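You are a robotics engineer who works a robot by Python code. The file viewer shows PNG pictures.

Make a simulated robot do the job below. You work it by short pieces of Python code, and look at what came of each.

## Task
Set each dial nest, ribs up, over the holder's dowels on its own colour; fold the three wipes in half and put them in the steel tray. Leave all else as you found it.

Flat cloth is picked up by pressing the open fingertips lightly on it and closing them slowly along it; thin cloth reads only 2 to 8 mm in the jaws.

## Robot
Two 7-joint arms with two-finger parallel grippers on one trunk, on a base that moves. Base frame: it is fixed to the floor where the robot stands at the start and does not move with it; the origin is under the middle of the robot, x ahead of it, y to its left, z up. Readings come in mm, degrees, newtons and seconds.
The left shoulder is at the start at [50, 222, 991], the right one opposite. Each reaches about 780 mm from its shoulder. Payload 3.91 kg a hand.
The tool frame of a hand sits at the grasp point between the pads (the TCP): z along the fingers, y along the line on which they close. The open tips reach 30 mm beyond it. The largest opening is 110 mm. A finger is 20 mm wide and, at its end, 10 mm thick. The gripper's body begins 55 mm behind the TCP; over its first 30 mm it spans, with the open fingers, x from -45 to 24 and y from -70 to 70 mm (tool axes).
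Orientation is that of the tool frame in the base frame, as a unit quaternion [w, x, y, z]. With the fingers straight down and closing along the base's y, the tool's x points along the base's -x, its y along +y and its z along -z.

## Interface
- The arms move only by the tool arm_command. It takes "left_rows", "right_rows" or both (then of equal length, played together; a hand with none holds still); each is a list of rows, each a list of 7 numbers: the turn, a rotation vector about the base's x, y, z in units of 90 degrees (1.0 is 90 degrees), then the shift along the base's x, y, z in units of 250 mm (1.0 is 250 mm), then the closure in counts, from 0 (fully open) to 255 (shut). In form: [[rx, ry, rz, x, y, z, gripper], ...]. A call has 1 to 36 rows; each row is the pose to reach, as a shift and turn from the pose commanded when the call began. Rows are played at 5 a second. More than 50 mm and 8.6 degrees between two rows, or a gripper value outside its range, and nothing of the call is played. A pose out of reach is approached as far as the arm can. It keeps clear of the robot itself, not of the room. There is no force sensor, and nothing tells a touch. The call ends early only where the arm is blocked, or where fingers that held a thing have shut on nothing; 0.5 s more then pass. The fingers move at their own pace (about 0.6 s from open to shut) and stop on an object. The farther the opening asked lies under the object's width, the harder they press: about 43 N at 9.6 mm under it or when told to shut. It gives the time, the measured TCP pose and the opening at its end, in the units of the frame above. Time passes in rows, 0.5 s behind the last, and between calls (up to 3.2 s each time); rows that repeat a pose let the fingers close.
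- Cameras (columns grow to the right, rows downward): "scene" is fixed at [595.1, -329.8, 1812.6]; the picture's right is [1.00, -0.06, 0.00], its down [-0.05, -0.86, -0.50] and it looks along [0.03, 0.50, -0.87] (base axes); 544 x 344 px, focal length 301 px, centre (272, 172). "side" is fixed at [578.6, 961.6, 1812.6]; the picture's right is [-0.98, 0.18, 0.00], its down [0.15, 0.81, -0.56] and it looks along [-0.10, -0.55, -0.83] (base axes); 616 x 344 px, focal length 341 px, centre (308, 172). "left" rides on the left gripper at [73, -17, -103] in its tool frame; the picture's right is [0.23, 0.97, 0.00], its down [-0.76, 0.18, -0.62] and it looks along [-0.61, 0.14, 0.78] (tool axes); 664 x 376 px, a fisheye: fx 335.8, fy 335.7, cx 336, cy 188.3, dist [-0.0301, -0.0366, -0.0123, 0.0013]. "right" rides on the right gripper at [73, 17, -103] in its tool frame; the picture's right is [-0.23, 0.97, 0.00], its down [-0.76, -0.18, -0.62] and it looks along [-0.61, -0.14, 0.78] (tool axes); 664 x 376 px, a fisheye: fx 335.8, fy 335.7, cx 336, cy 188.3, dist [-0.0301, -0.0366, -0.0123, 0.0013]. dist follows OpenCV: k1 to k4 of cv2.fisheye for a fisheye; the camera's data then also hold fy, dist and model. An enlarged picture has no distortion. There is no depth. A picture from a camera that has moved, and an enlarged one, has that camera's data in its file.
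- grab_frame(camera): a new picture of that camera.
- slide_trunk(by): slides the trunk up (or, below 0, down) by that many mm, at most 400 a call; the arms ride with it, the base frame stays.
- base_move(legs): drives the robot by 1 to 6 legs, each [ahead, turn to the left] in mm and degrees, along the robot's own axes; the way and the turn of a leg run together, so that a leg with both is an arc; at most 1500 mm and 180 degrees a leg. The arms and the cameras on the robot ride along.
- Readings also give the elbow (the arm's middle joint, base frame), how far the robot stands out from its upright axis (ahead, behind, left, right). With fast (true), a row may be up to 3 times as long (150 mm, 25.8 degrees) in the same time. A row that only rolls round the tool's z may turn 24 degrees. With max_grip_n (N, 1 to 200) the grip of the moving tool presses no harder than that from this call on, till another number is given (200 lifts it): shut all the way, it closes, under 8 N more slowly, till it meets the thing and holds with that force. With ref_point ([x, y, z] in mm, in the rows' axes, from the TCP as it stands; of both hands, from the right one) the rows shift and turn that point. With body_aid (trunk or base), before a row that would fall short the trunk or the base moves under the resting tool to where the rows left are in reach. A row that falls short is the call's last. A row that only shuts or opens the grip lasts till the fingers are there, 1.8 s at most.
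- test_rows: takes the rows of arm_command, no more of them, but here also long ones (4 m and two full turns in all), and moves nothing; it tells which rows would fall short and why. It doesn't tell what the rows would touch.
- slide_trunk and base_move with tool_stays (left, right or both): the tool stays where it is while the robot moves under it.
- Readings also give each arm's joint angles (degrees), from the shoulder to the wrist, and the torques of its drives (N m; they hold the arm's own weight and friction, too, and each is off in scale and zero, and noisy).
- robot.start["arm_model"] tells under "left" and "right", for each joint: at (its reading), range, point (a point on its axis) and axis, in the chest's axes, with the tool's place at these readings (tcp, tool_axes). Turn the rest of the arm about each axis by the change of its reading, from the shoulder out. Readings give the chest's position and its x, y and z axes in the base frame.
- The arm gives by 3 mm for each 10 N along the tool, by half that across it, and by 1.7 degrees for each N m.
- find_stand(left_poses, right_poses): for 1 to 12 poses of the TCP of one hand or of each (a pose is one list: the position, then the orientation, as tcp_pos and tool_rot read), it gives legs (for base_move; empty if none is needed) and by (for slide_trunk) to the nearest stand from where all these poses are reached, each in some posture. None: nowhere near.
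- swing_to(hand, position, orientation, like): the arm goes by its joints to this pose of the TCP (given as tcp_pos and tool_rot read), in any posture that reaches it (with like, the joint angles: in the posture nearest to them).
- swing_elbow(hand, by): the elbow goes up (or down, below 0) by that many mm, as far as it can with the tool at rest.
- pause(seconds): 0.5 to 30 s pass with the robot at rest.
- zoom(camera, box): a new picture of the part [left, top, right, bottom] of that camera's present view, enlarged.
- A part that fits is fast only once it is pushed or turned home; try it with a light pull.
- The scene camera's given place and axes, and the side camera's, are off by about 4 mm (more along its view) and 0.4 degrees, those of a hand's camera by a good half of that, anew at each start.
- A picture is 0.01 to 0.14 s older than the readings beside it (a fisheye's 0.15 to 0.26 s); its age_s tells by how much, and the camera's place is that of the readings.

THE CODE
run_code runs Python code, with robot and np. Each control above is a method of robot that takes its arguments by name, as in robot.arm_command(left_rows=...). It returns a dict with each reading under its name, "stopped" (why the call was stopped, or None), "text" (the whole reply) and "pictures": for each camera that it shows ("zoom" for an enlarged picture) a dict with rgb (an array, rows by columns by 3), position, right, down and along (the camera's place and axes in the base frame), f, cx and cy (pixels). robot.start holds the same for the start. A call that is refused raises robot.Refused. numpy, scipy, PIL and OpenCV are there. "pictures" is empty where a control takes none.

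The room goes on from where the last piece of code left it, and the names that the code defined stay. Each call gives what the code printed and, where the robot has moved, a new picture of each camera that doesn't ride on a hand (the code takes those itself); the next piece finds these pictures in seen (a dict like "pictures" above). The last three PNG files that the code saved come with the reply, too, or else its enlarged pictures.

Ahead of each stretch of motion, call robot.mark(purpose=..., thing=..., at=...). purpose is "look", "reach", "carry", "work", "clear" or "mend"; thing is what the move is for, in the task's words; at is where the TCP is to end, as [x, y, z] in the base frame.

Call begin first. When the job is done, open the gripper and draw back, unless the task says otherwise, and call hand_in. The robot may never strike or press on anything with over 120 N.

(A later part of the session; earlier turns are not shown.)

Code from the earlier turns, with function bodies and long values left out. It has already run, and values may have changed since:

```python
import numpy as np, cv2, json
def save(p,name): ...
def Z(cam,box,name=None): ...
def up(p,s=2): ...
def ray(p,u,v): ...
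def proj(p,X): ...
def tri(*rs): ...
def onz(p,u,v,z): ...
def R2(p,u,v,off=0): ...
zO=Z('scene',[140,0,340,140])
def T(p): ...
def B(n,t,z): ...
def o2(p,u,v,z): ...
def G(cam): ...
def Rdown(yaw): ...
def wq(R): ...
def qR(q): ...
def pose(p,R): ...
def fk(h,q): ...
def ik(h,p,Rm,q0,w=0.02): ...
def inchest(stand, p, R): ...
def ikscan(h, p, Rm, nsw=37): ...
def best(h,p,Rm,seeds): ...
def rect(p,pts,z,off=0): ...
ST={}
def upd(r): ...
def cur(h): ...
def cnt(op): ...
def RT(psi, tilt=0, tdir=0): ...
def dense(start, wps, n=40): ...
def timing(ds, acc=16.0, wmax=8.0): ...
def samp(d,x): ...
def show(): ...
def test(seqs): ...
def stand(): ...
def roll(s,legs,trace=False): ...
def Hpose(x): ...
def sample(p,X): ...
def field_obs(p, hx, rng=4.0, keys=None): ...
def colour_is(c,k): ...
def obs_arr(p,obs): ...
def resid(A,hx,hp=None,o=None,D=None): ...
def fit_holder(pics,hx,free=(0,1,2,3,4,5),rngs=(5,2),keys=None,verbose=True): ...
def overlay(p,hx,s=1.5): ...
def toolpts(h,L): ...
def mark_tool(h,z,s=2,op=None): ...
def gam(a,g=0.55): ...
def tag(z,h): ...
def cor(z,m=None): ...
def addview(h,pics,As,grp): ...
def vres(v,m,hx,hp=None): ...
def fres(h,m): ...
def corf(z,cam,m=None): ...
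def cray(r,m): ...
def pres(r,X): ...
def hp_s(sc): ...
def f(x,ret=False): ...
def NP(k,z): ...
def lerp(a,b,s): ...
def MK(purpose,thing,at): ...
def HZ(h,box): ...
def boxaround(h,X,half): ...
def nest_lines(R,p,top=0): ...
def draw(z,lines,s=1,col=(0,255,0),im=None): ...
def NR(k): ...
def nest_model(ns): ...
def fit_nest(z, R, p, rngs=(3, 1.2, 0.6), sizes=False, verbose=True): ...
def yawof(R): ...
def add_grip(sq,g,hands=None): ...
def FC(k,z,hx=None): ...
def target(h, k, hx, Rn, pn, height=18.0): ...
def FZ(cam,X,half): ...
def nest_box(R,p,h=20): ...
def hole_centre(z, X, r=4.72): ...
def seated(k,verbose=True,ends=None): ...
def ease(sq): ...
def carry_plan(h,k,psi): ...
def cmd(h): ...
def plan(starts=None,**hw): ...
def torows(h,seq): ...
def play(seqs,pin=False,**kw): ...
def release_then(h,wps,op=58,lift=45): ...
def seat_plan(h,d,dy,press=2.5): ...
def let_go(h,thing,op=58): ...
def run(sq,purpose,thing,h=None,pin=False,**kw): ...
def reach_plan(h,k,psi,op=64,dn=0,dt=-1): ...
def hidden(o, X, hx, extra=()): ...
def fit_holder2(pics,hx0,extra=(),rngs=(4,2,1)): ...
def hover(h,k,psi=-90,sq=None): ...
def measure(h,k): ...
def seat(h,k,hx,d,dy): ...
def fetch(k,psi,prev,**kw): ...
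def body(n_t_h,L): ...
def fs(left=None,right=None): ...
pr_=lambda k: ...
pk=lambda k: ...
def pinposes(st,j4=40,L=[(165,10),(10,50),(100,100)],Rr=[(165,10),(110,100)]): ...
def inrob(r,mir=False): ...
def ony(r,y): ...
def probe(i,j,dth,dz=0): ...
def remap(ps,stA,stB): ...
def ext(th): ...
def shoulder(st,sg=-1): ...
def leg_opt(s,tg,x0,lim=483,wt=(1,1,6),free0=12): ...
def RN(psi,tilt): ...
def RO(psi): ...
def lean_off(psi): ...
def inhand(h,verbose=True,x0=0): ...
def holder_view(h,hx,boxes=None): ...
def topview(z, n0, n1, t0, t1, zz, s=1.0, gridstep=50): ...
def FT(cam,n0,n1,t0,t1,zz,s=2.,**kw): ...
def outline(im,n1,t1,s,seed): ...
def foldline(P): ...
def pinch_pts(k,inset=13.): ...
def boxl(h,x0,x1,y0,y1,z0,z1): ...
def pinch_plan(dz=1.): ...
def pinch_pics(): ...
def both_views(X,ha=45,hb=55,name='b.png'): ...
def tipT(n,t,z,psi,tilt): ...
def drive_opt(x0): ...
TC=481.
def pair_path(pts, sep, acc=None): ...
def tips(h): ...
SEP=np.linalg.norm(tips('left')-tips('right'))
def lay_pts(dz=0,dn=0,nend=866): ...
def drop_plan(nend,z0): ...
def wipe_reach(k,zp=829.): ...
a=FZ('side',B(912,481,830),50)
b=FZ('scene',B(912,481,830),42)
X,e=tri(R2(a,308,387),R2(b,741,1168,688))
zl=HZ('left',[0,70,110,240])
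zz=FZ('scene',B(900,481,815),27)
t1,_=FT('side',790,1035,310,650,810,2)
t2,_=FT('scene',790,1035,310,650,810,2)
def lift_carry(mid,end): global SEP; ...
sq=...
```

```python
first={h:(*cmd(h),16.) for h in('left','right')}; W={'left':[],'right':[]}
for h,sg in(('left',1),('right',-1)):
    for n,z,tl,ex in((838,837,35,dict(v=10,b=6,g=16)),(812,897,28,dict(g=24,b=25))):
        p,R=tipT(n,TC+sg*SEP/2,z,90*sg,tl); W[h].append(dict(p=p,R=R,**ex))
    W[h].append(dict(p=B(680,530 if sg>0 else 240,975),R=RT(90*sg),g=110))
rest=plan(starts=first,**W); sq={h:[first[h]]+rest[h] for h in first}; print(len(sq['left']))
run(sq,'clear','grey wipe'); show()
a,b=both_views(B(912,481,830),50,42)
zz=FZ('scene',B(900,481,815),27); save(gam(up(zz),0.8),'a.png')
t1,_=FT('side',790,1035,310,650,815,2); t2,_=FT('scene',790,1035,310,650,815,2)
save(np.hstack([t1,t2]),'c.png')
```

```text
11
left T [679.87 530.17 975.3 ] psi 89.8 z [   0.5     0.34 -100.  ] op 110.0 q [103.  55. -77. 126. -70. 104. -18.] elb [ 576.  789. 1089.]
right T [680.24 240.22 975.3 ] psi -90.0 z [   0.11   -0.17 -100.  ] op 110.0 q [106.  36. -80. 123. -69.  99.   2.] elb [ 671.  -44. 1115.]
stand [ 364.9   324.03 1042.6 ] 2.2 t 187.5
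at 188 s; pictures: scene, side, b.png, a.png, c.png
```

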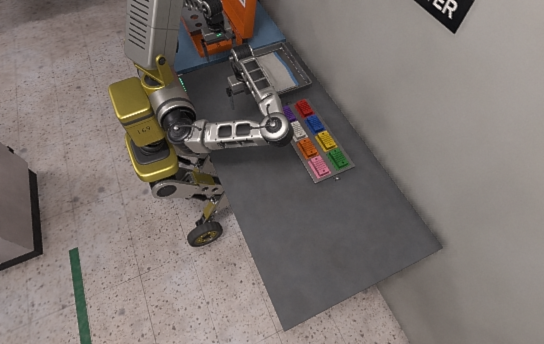

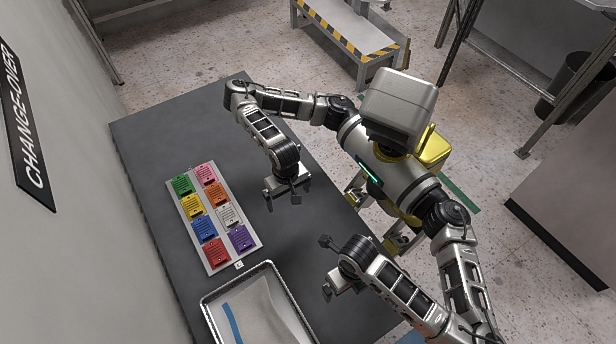

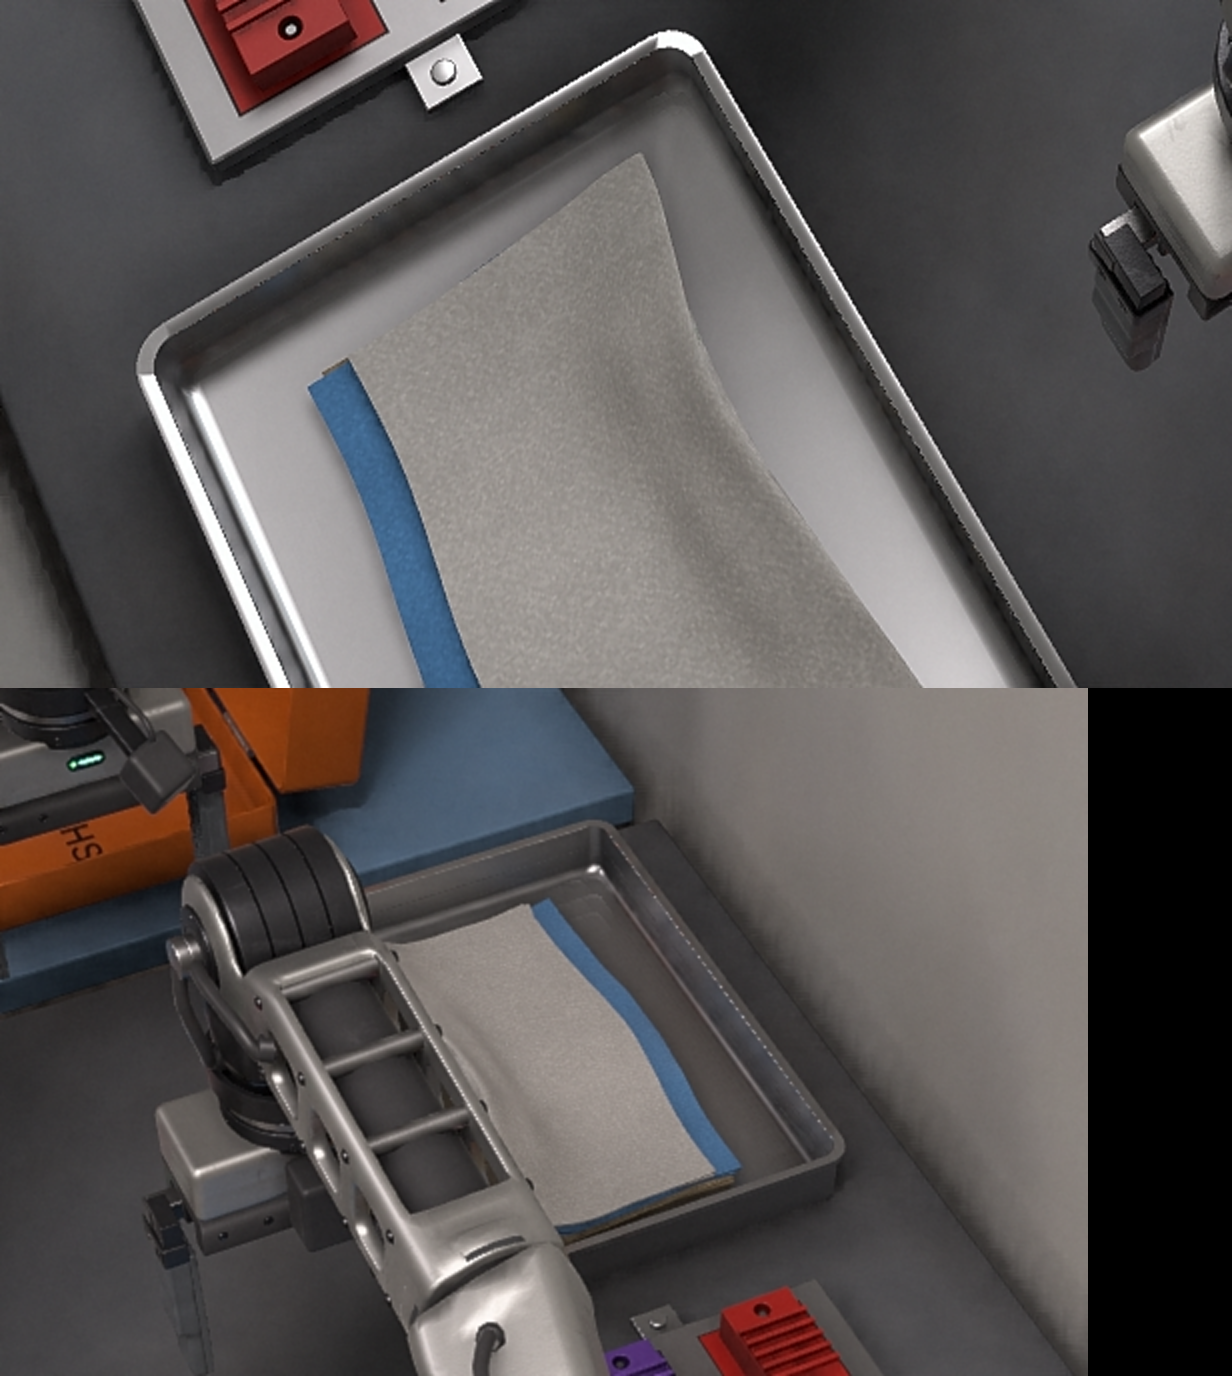

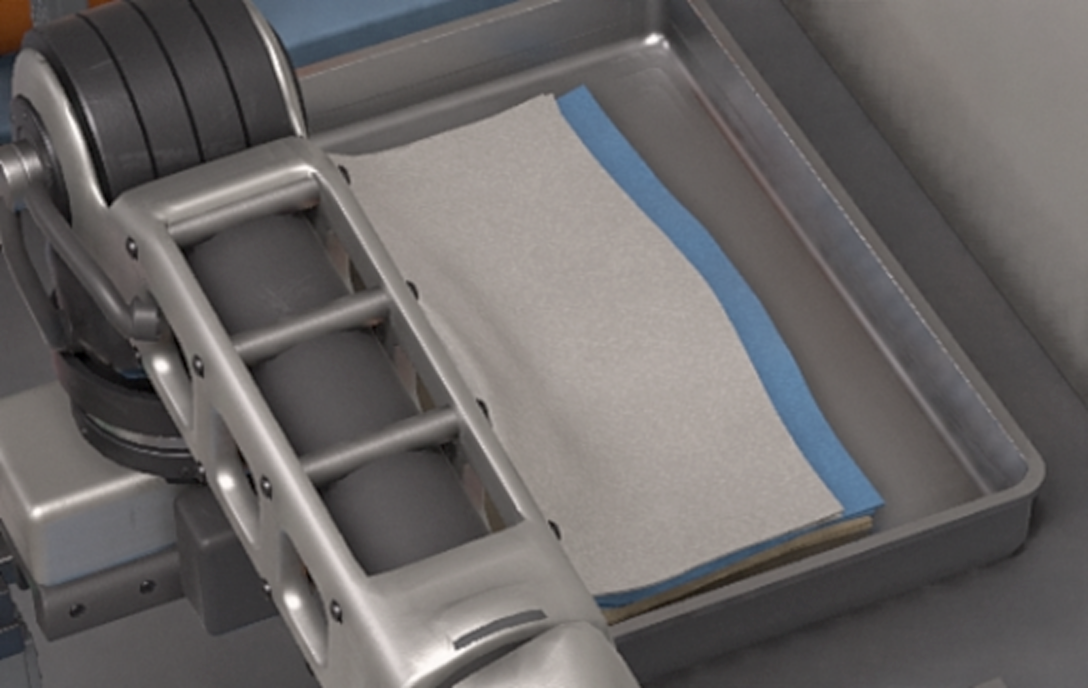

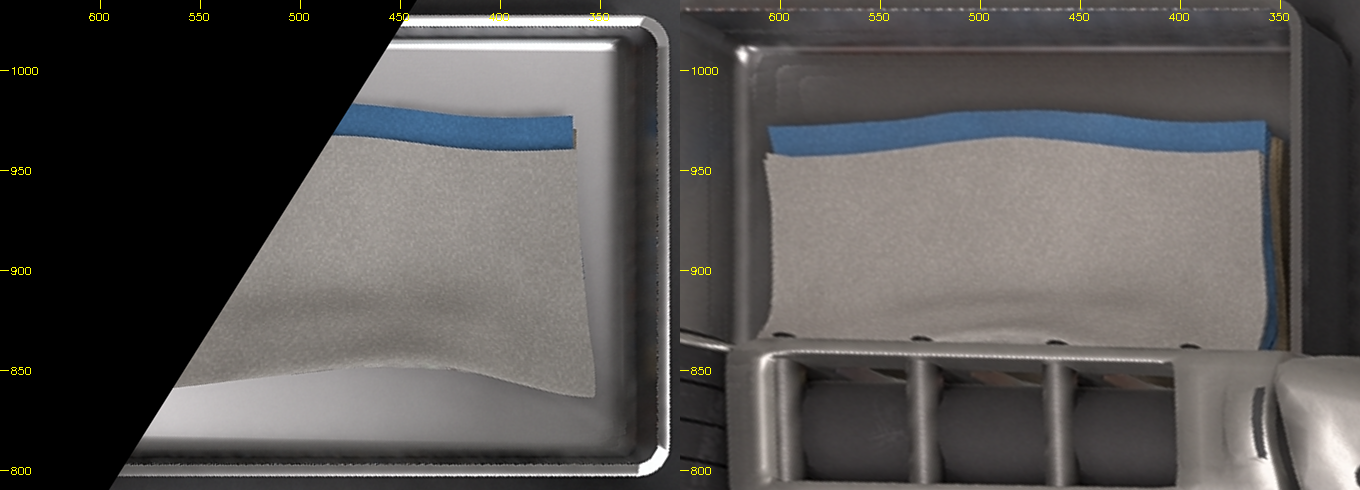

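```python
zl=cor(tag(G('left'),'left')); zr=cor(tag(G('right'),'right'))
z1_=cor(HZ('left',[60,0,260,160])); 
save(np.hstack([gam(up(zl,1),0.8),gam(up(zr,1),0.8)]),'a.png'); save(gam(up(z1_,1.6),0.8),'b.png')
a=FZ('side',B(886,75,825),62); save(up(a),'c.png')
for k in('pink','green','yellow','blue','red'): seated(k)
```

```text
pink top above plate 19.34 hole offsets [ 0.1  -0.13] [ 0.   -0.13] r 4.54 4.63
green top above plate 19.35 hole offsets [0.03 0.32] [-0.12  0.32] r 4.61 4.66
yellow top above plate 19.30 hole offsets [-0.34 -0.14] [-0.45 -0.14] r 4.56 4.70
blue top above plate 19.42 hole offsets [-0.06  0.23] [-0.21  0.23] r 4.55 4.70
red top above plate 19.34 hole offsets [-0.23  0.43] [-0.08  0.43] r 4.56 4.78
at 188 s; pictures: a.png, b.png, c.png
```

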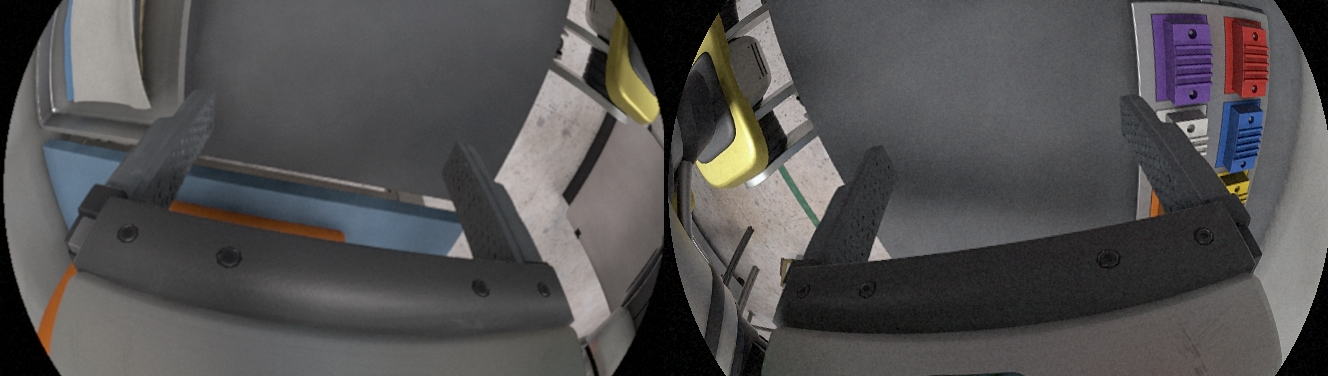

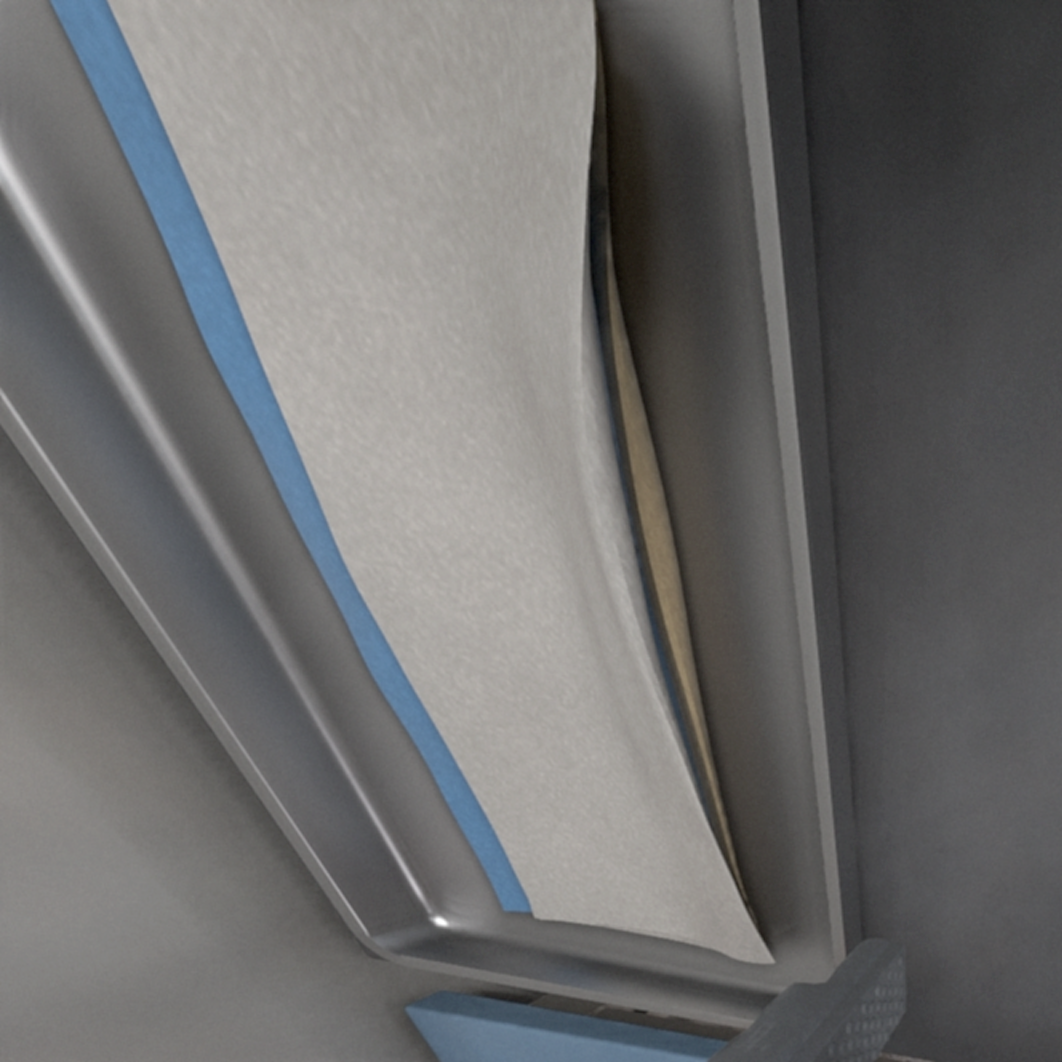

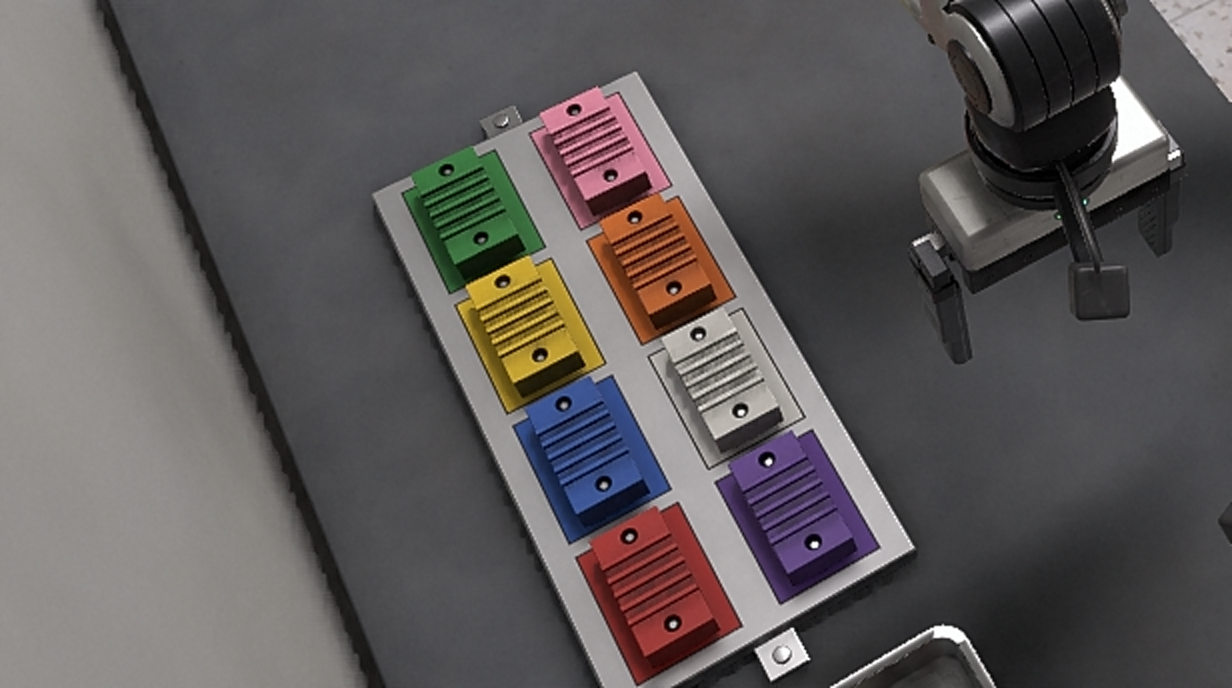

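```python
a=FZ('side',B(912,481,830),50)
S=np.array([(641,153),(660,200),(680,275),(697,335),(740,425),(800,500),(860,595),(922,686)],float)
Sd=np.concatenate([np.linspace(S[i],S[i+1],30) for i in range(len(S)-1)])
for u,v in[(597,50),(590,170),(582,300),(582,420),(600,550),(650,680)]:
    r1=ray(z1_,u/1.6,v/1.6); res=[tri(r1,R2(a,*s)) for s in Sd]; X,e=min(res,key=lambda r:r[1][0]); print(T(X),round(e[0],1))
b=FZ('scene',B(900,481,815),27)
print('free corner L',T(tri(ray(z1_,535/1.6,917/1.6),R2(b,553,94))[0]))
print('fold corner L on z',[T(onz(z1_,775/1.6,963/1.6,z)) for z in(815,825,835)])
```

```text
[839.02 372.14 824.35] 0.0
[842.91 390.52 829.94] 0.0
[848.11 412.82 836.  ] 0.2
[851.97 435.16 841.76] 0.0
[853.57 461.89 845.75] 0.1
[848.88 491.84 845.07] 0.1
free corner L [962.01 613.74 807.44]
fold corner L on z [array([840.91, 607.28, 815.  ]), array([835.28, 601.61, 825.  ]), array([829.65, 595.95, 835.  ])]
at 188 s; pictures: 538_zoom.png, 539_zoom.png
```

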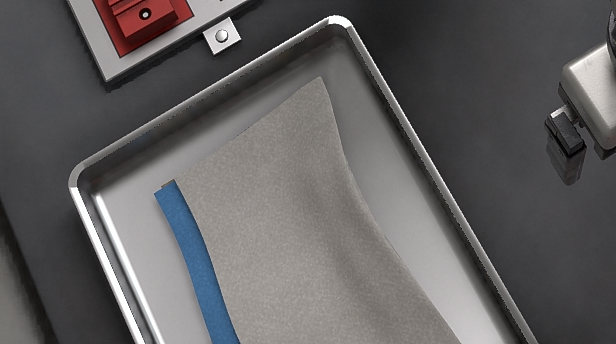

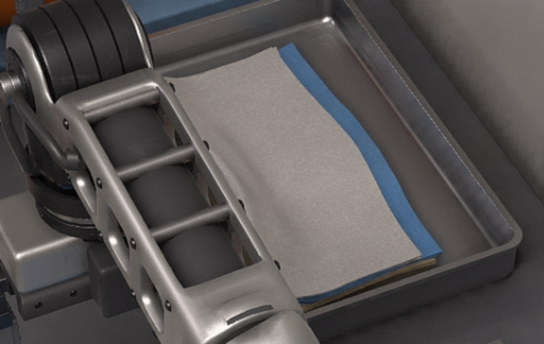

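```python
sq=plan(left=[dict(p=B(880,474,935),R=RT(176),g=60,b=35),dict(p=B(880,474,882),R=RT(180),g=56)])
run(sq,'reach','folded wipes',pin=True)
sq=ease(plan(left=[dict(p=B(868,474,844.5),v=8)]))
run(sq,'work','folded wipes',pin=True); show(); print(ST['left_joint torques'])
save(gam(up(G('left'),2),0.8),'a.png'); both_views(B(912,481,830),50,42)
```

```text
left T [868.42 474.31 843.8 ] psi -179.6 z [   0.25   -0.86 -100.  ] op 55.9 q [ 92.  29. -94.  82. -88.  86.  51.] elb [ 670.  685. 1049.]
right T [680.39 240.05 974.9 ] psi -90.0 z [   0.22   -0.33 -100.  ] op 110.0 q [106.  36. -80. 123. -69.  99.   2.] elb [ 671.  -44. 1116.]
stand [ 364.9   324.03 1043.1 ] 2.2 t 193.0
[13.12, -0.03, 6.05, 0.7, -0.29, 0.35, -0.15]
at 193 s; pictures: scene, side, a.png, b.png
```

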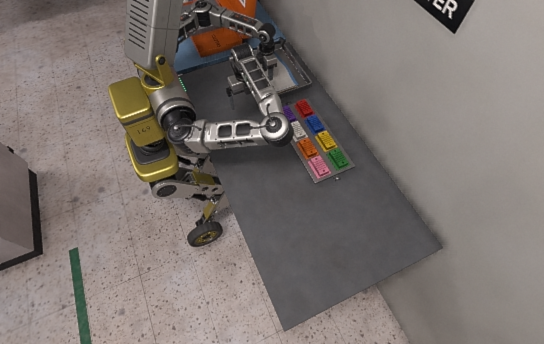

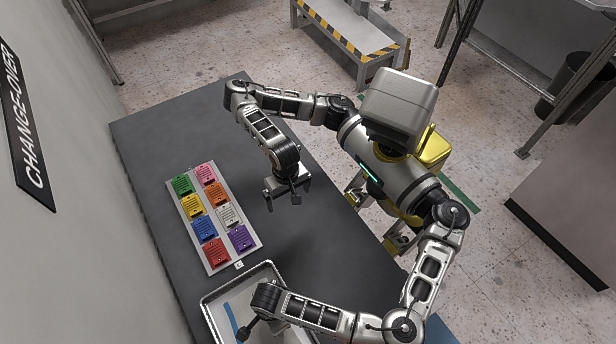

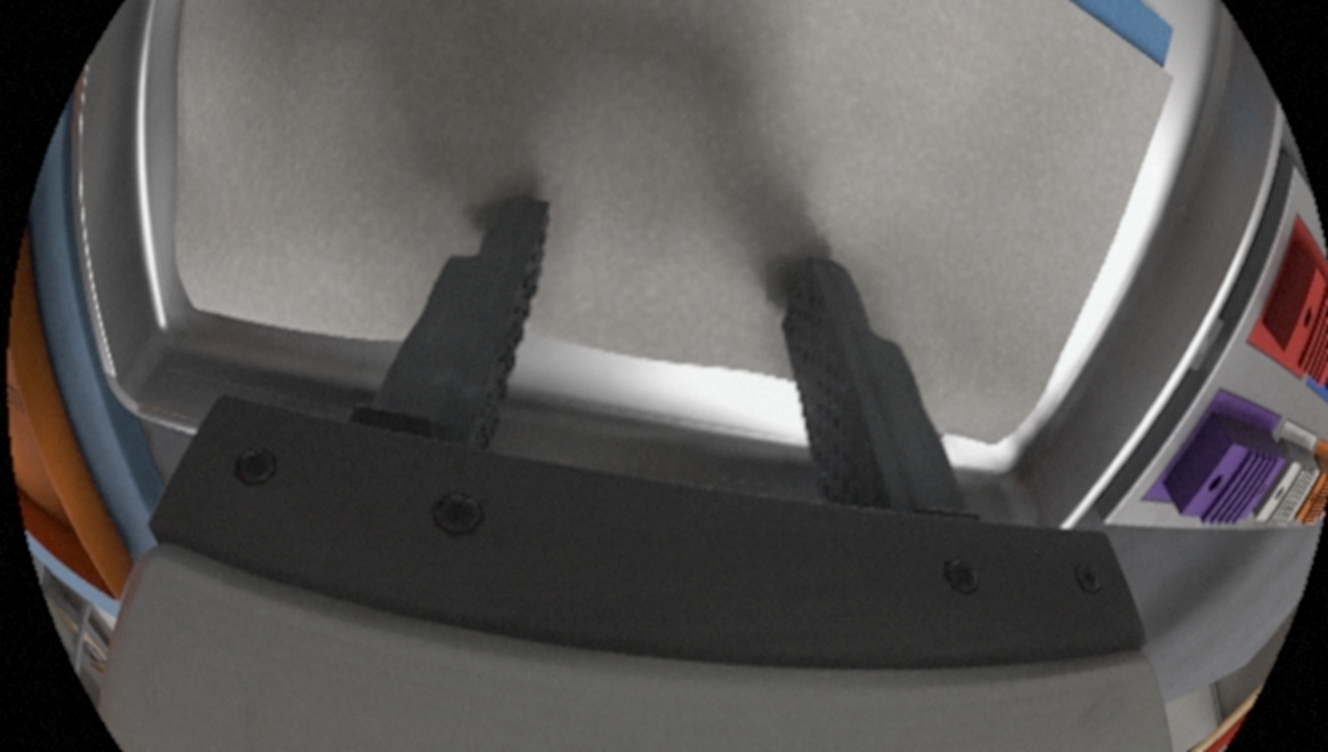

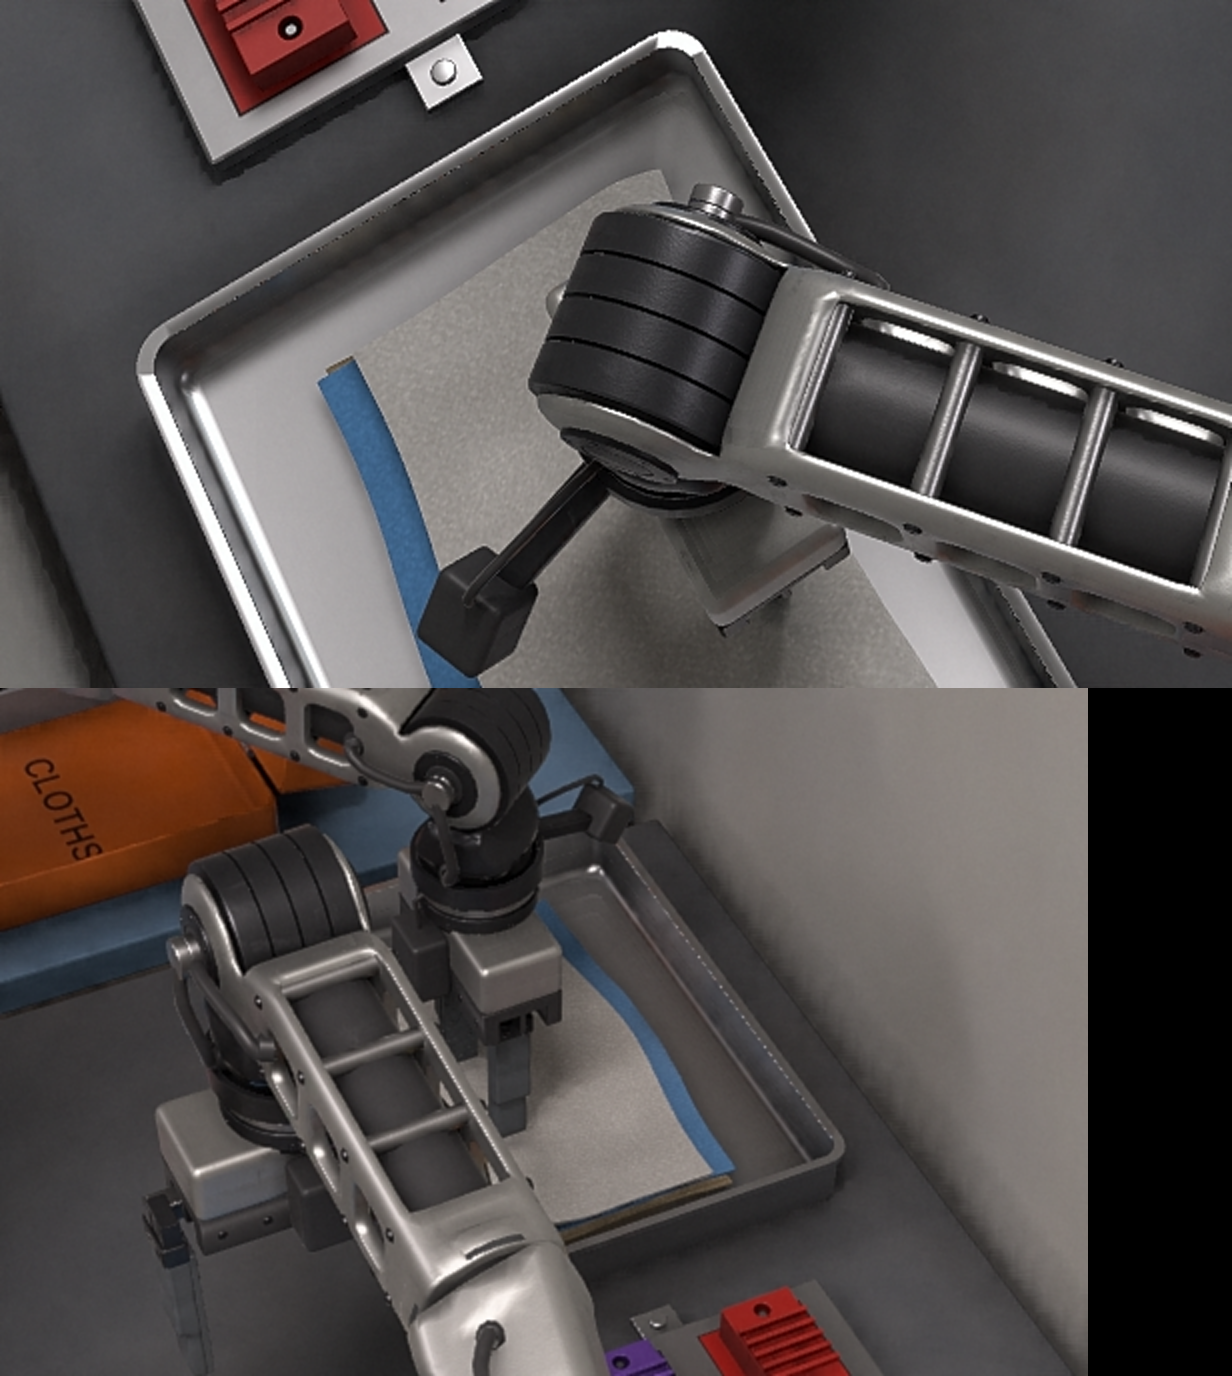

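```python
p,R=cmd('left')
sq=plan(left=[dict(p=p+[0,0,80],b=35),dict(p=B(685,520,975),R=RT(100),g=110)])
run(sq,'clear','folded wipes'); show()
z1_=cor(HZ('left',[60,0,260,160])); save(gam(up(z1_,1.6),0.8),'a.png')
a,b=both_views(B(912,481,830),50,42)
t1,_=FT('side',790,1035,310,650,815,2); t2,_=FT('scene',790,1035,310,650,815,2)
save(np.hstack([t1,t2]),'c.png')
```

```text
left T [684.39 520.1  975.1 ] psi 100.1 z [   0.1    -0.44 -100.  ] op 108.9 q [104.  53. -79. 125. -70. 103.  -7.] elb [ 585.  782. 1092.]
right T [680.26 240.   975.2 ] psi -90.0 z [   0.22   -0.33 -100.  ] op 110.0 q [106.  36. -80. 123. -69.  99.   2.] elb [ 670.  -44. 1115.]
stand [ 364.9   324.03 1041.9 ] 2.2 t 196.6
at 197 s; pictures: scene, side, a.png, b.png, c.png
```

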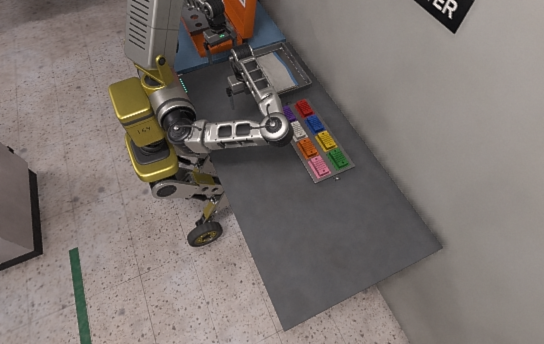

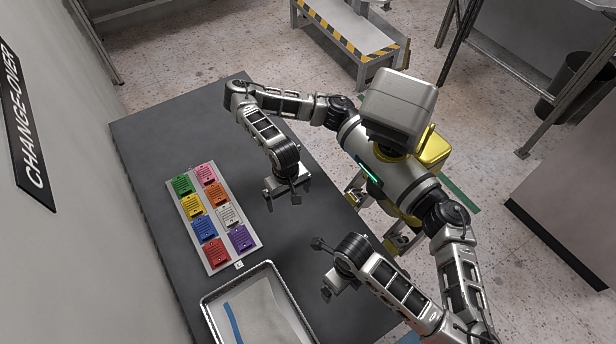

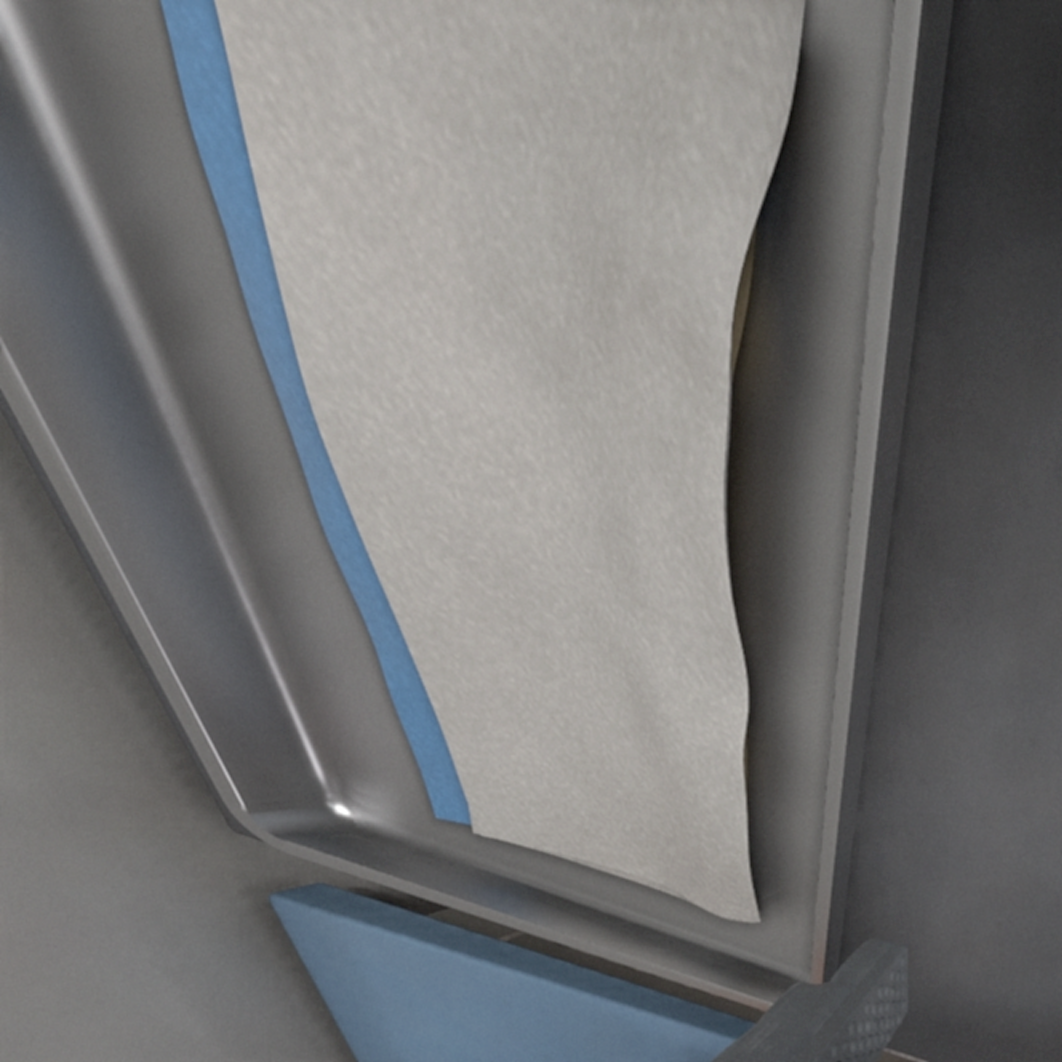

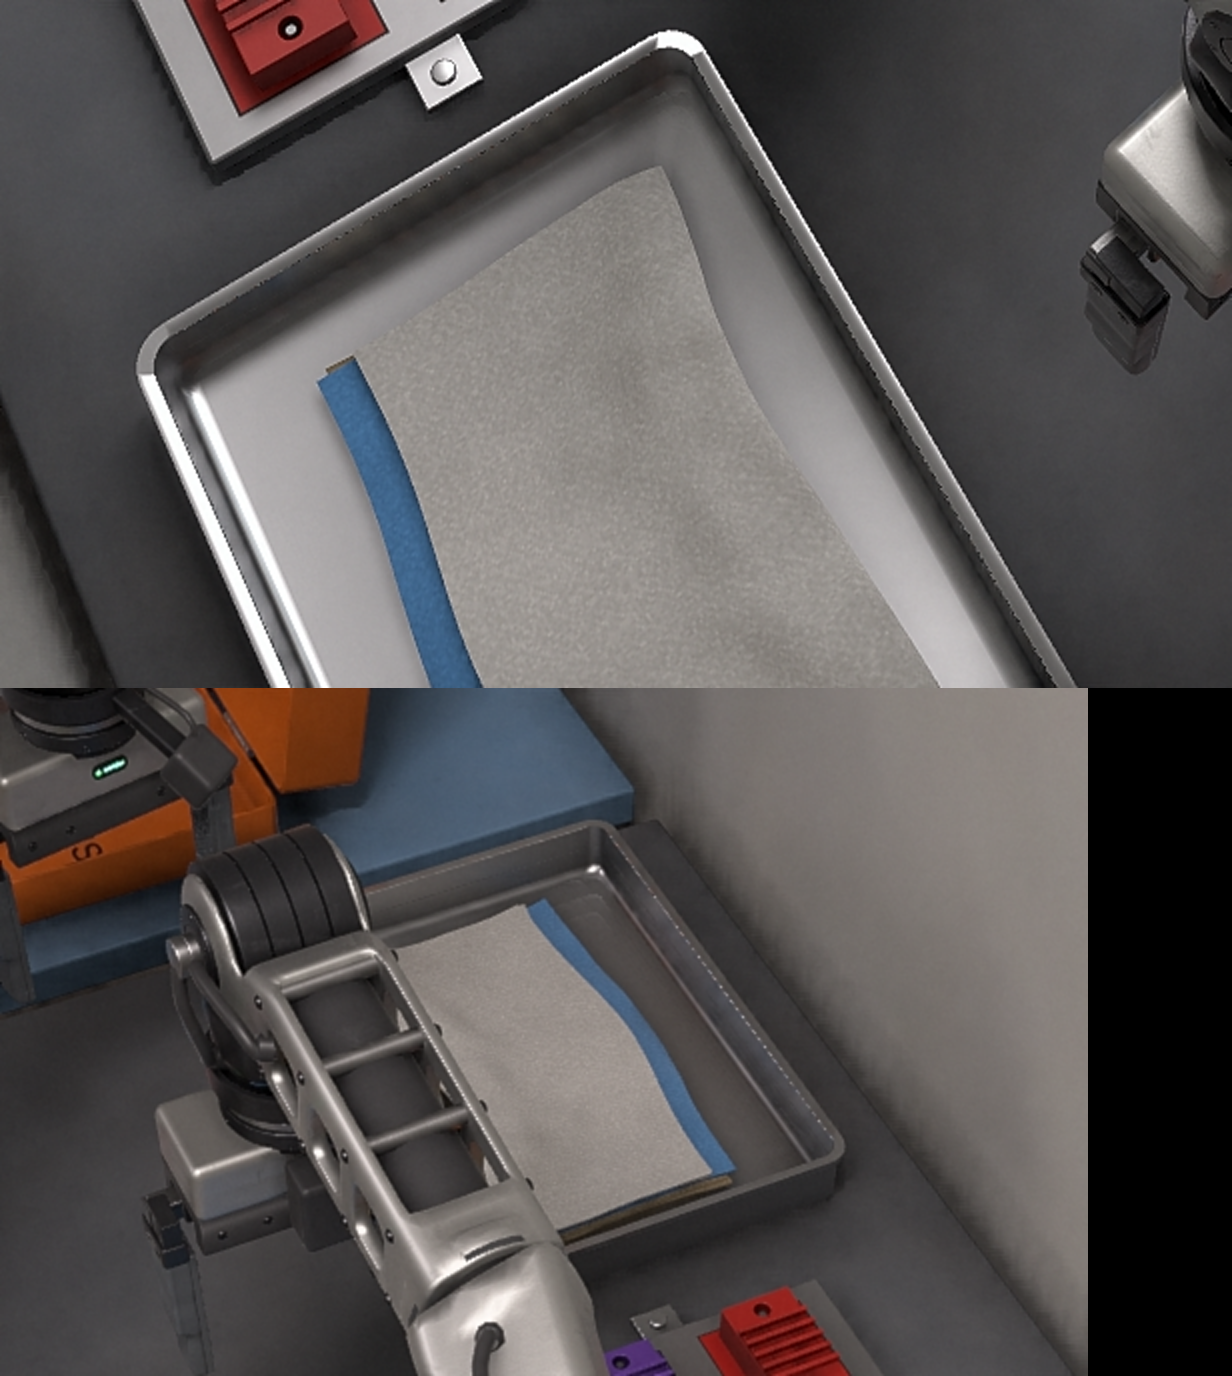

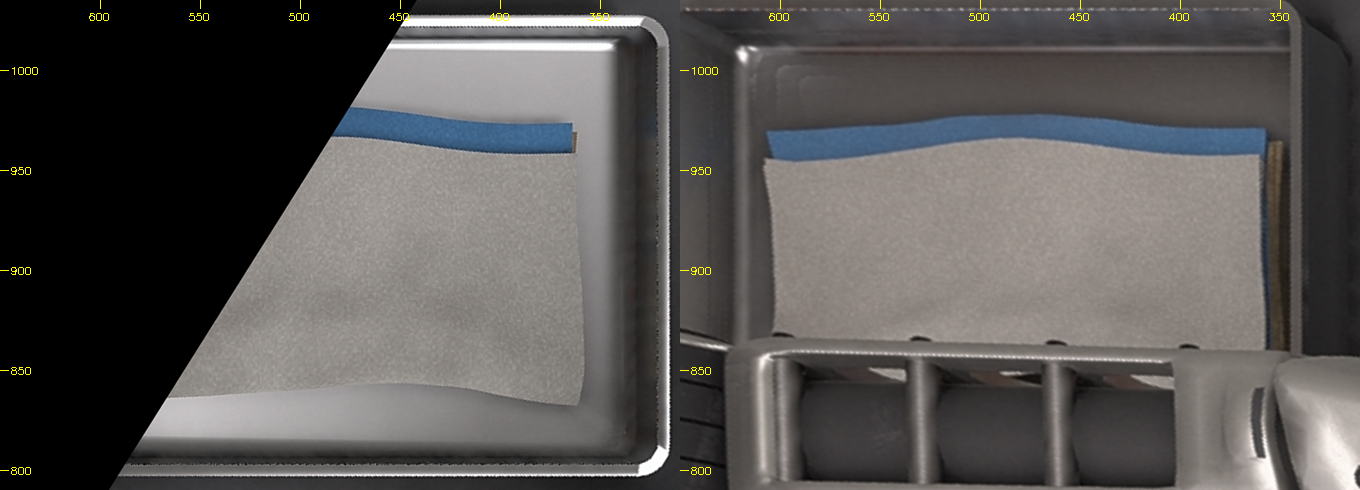

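```python
S=np.array([(662,167),(685,220),(712,300),(750,395),(800,470),(860,565),(940,686)],float)
Sd=np.concatenate([np.linspace(S[i],S[i+1],30) for i in range(len(S)-1)])
for u,v in[(800,50),(770,180),(735,310),(727,480),(745,670)]:
    r1=ray(z1_,u/1.6,v/1.6); res=[tri(r1,R2(a,*s)) for s in Sd]; X,e=min(res,key=lambda r:r[1][0]); print(T(X),round(e[0],1))
zO2=Z('scene',[140,0,340,140]); save(np.vstack([zO['rgb'],zO2['rgb']]),'a.png')
```

```text
[832.75 367.13 807.29] 0.2
[835.7  390.35 814.78] 0.1
[840.39 416.76 822.85] 0.2
[844.69 451.7  819.72] 0.1
[840.97 500.58 816.78] 0.0
at 197 s; pictures: a.png
```

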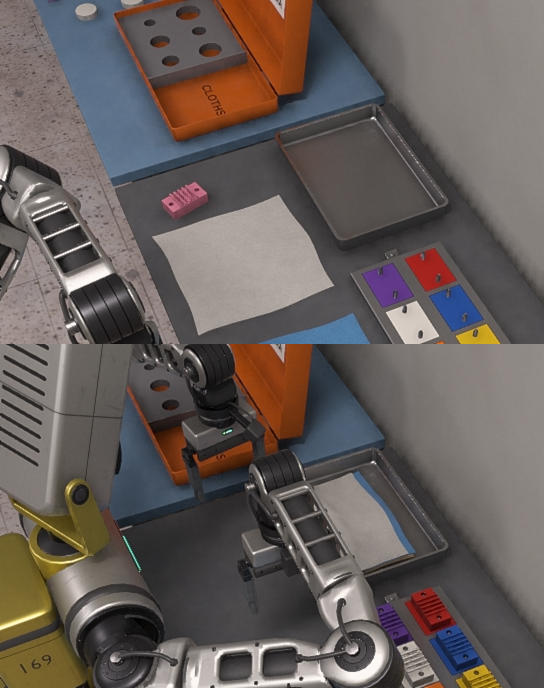

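Request:
hand_in()

```text
Handed in.
```

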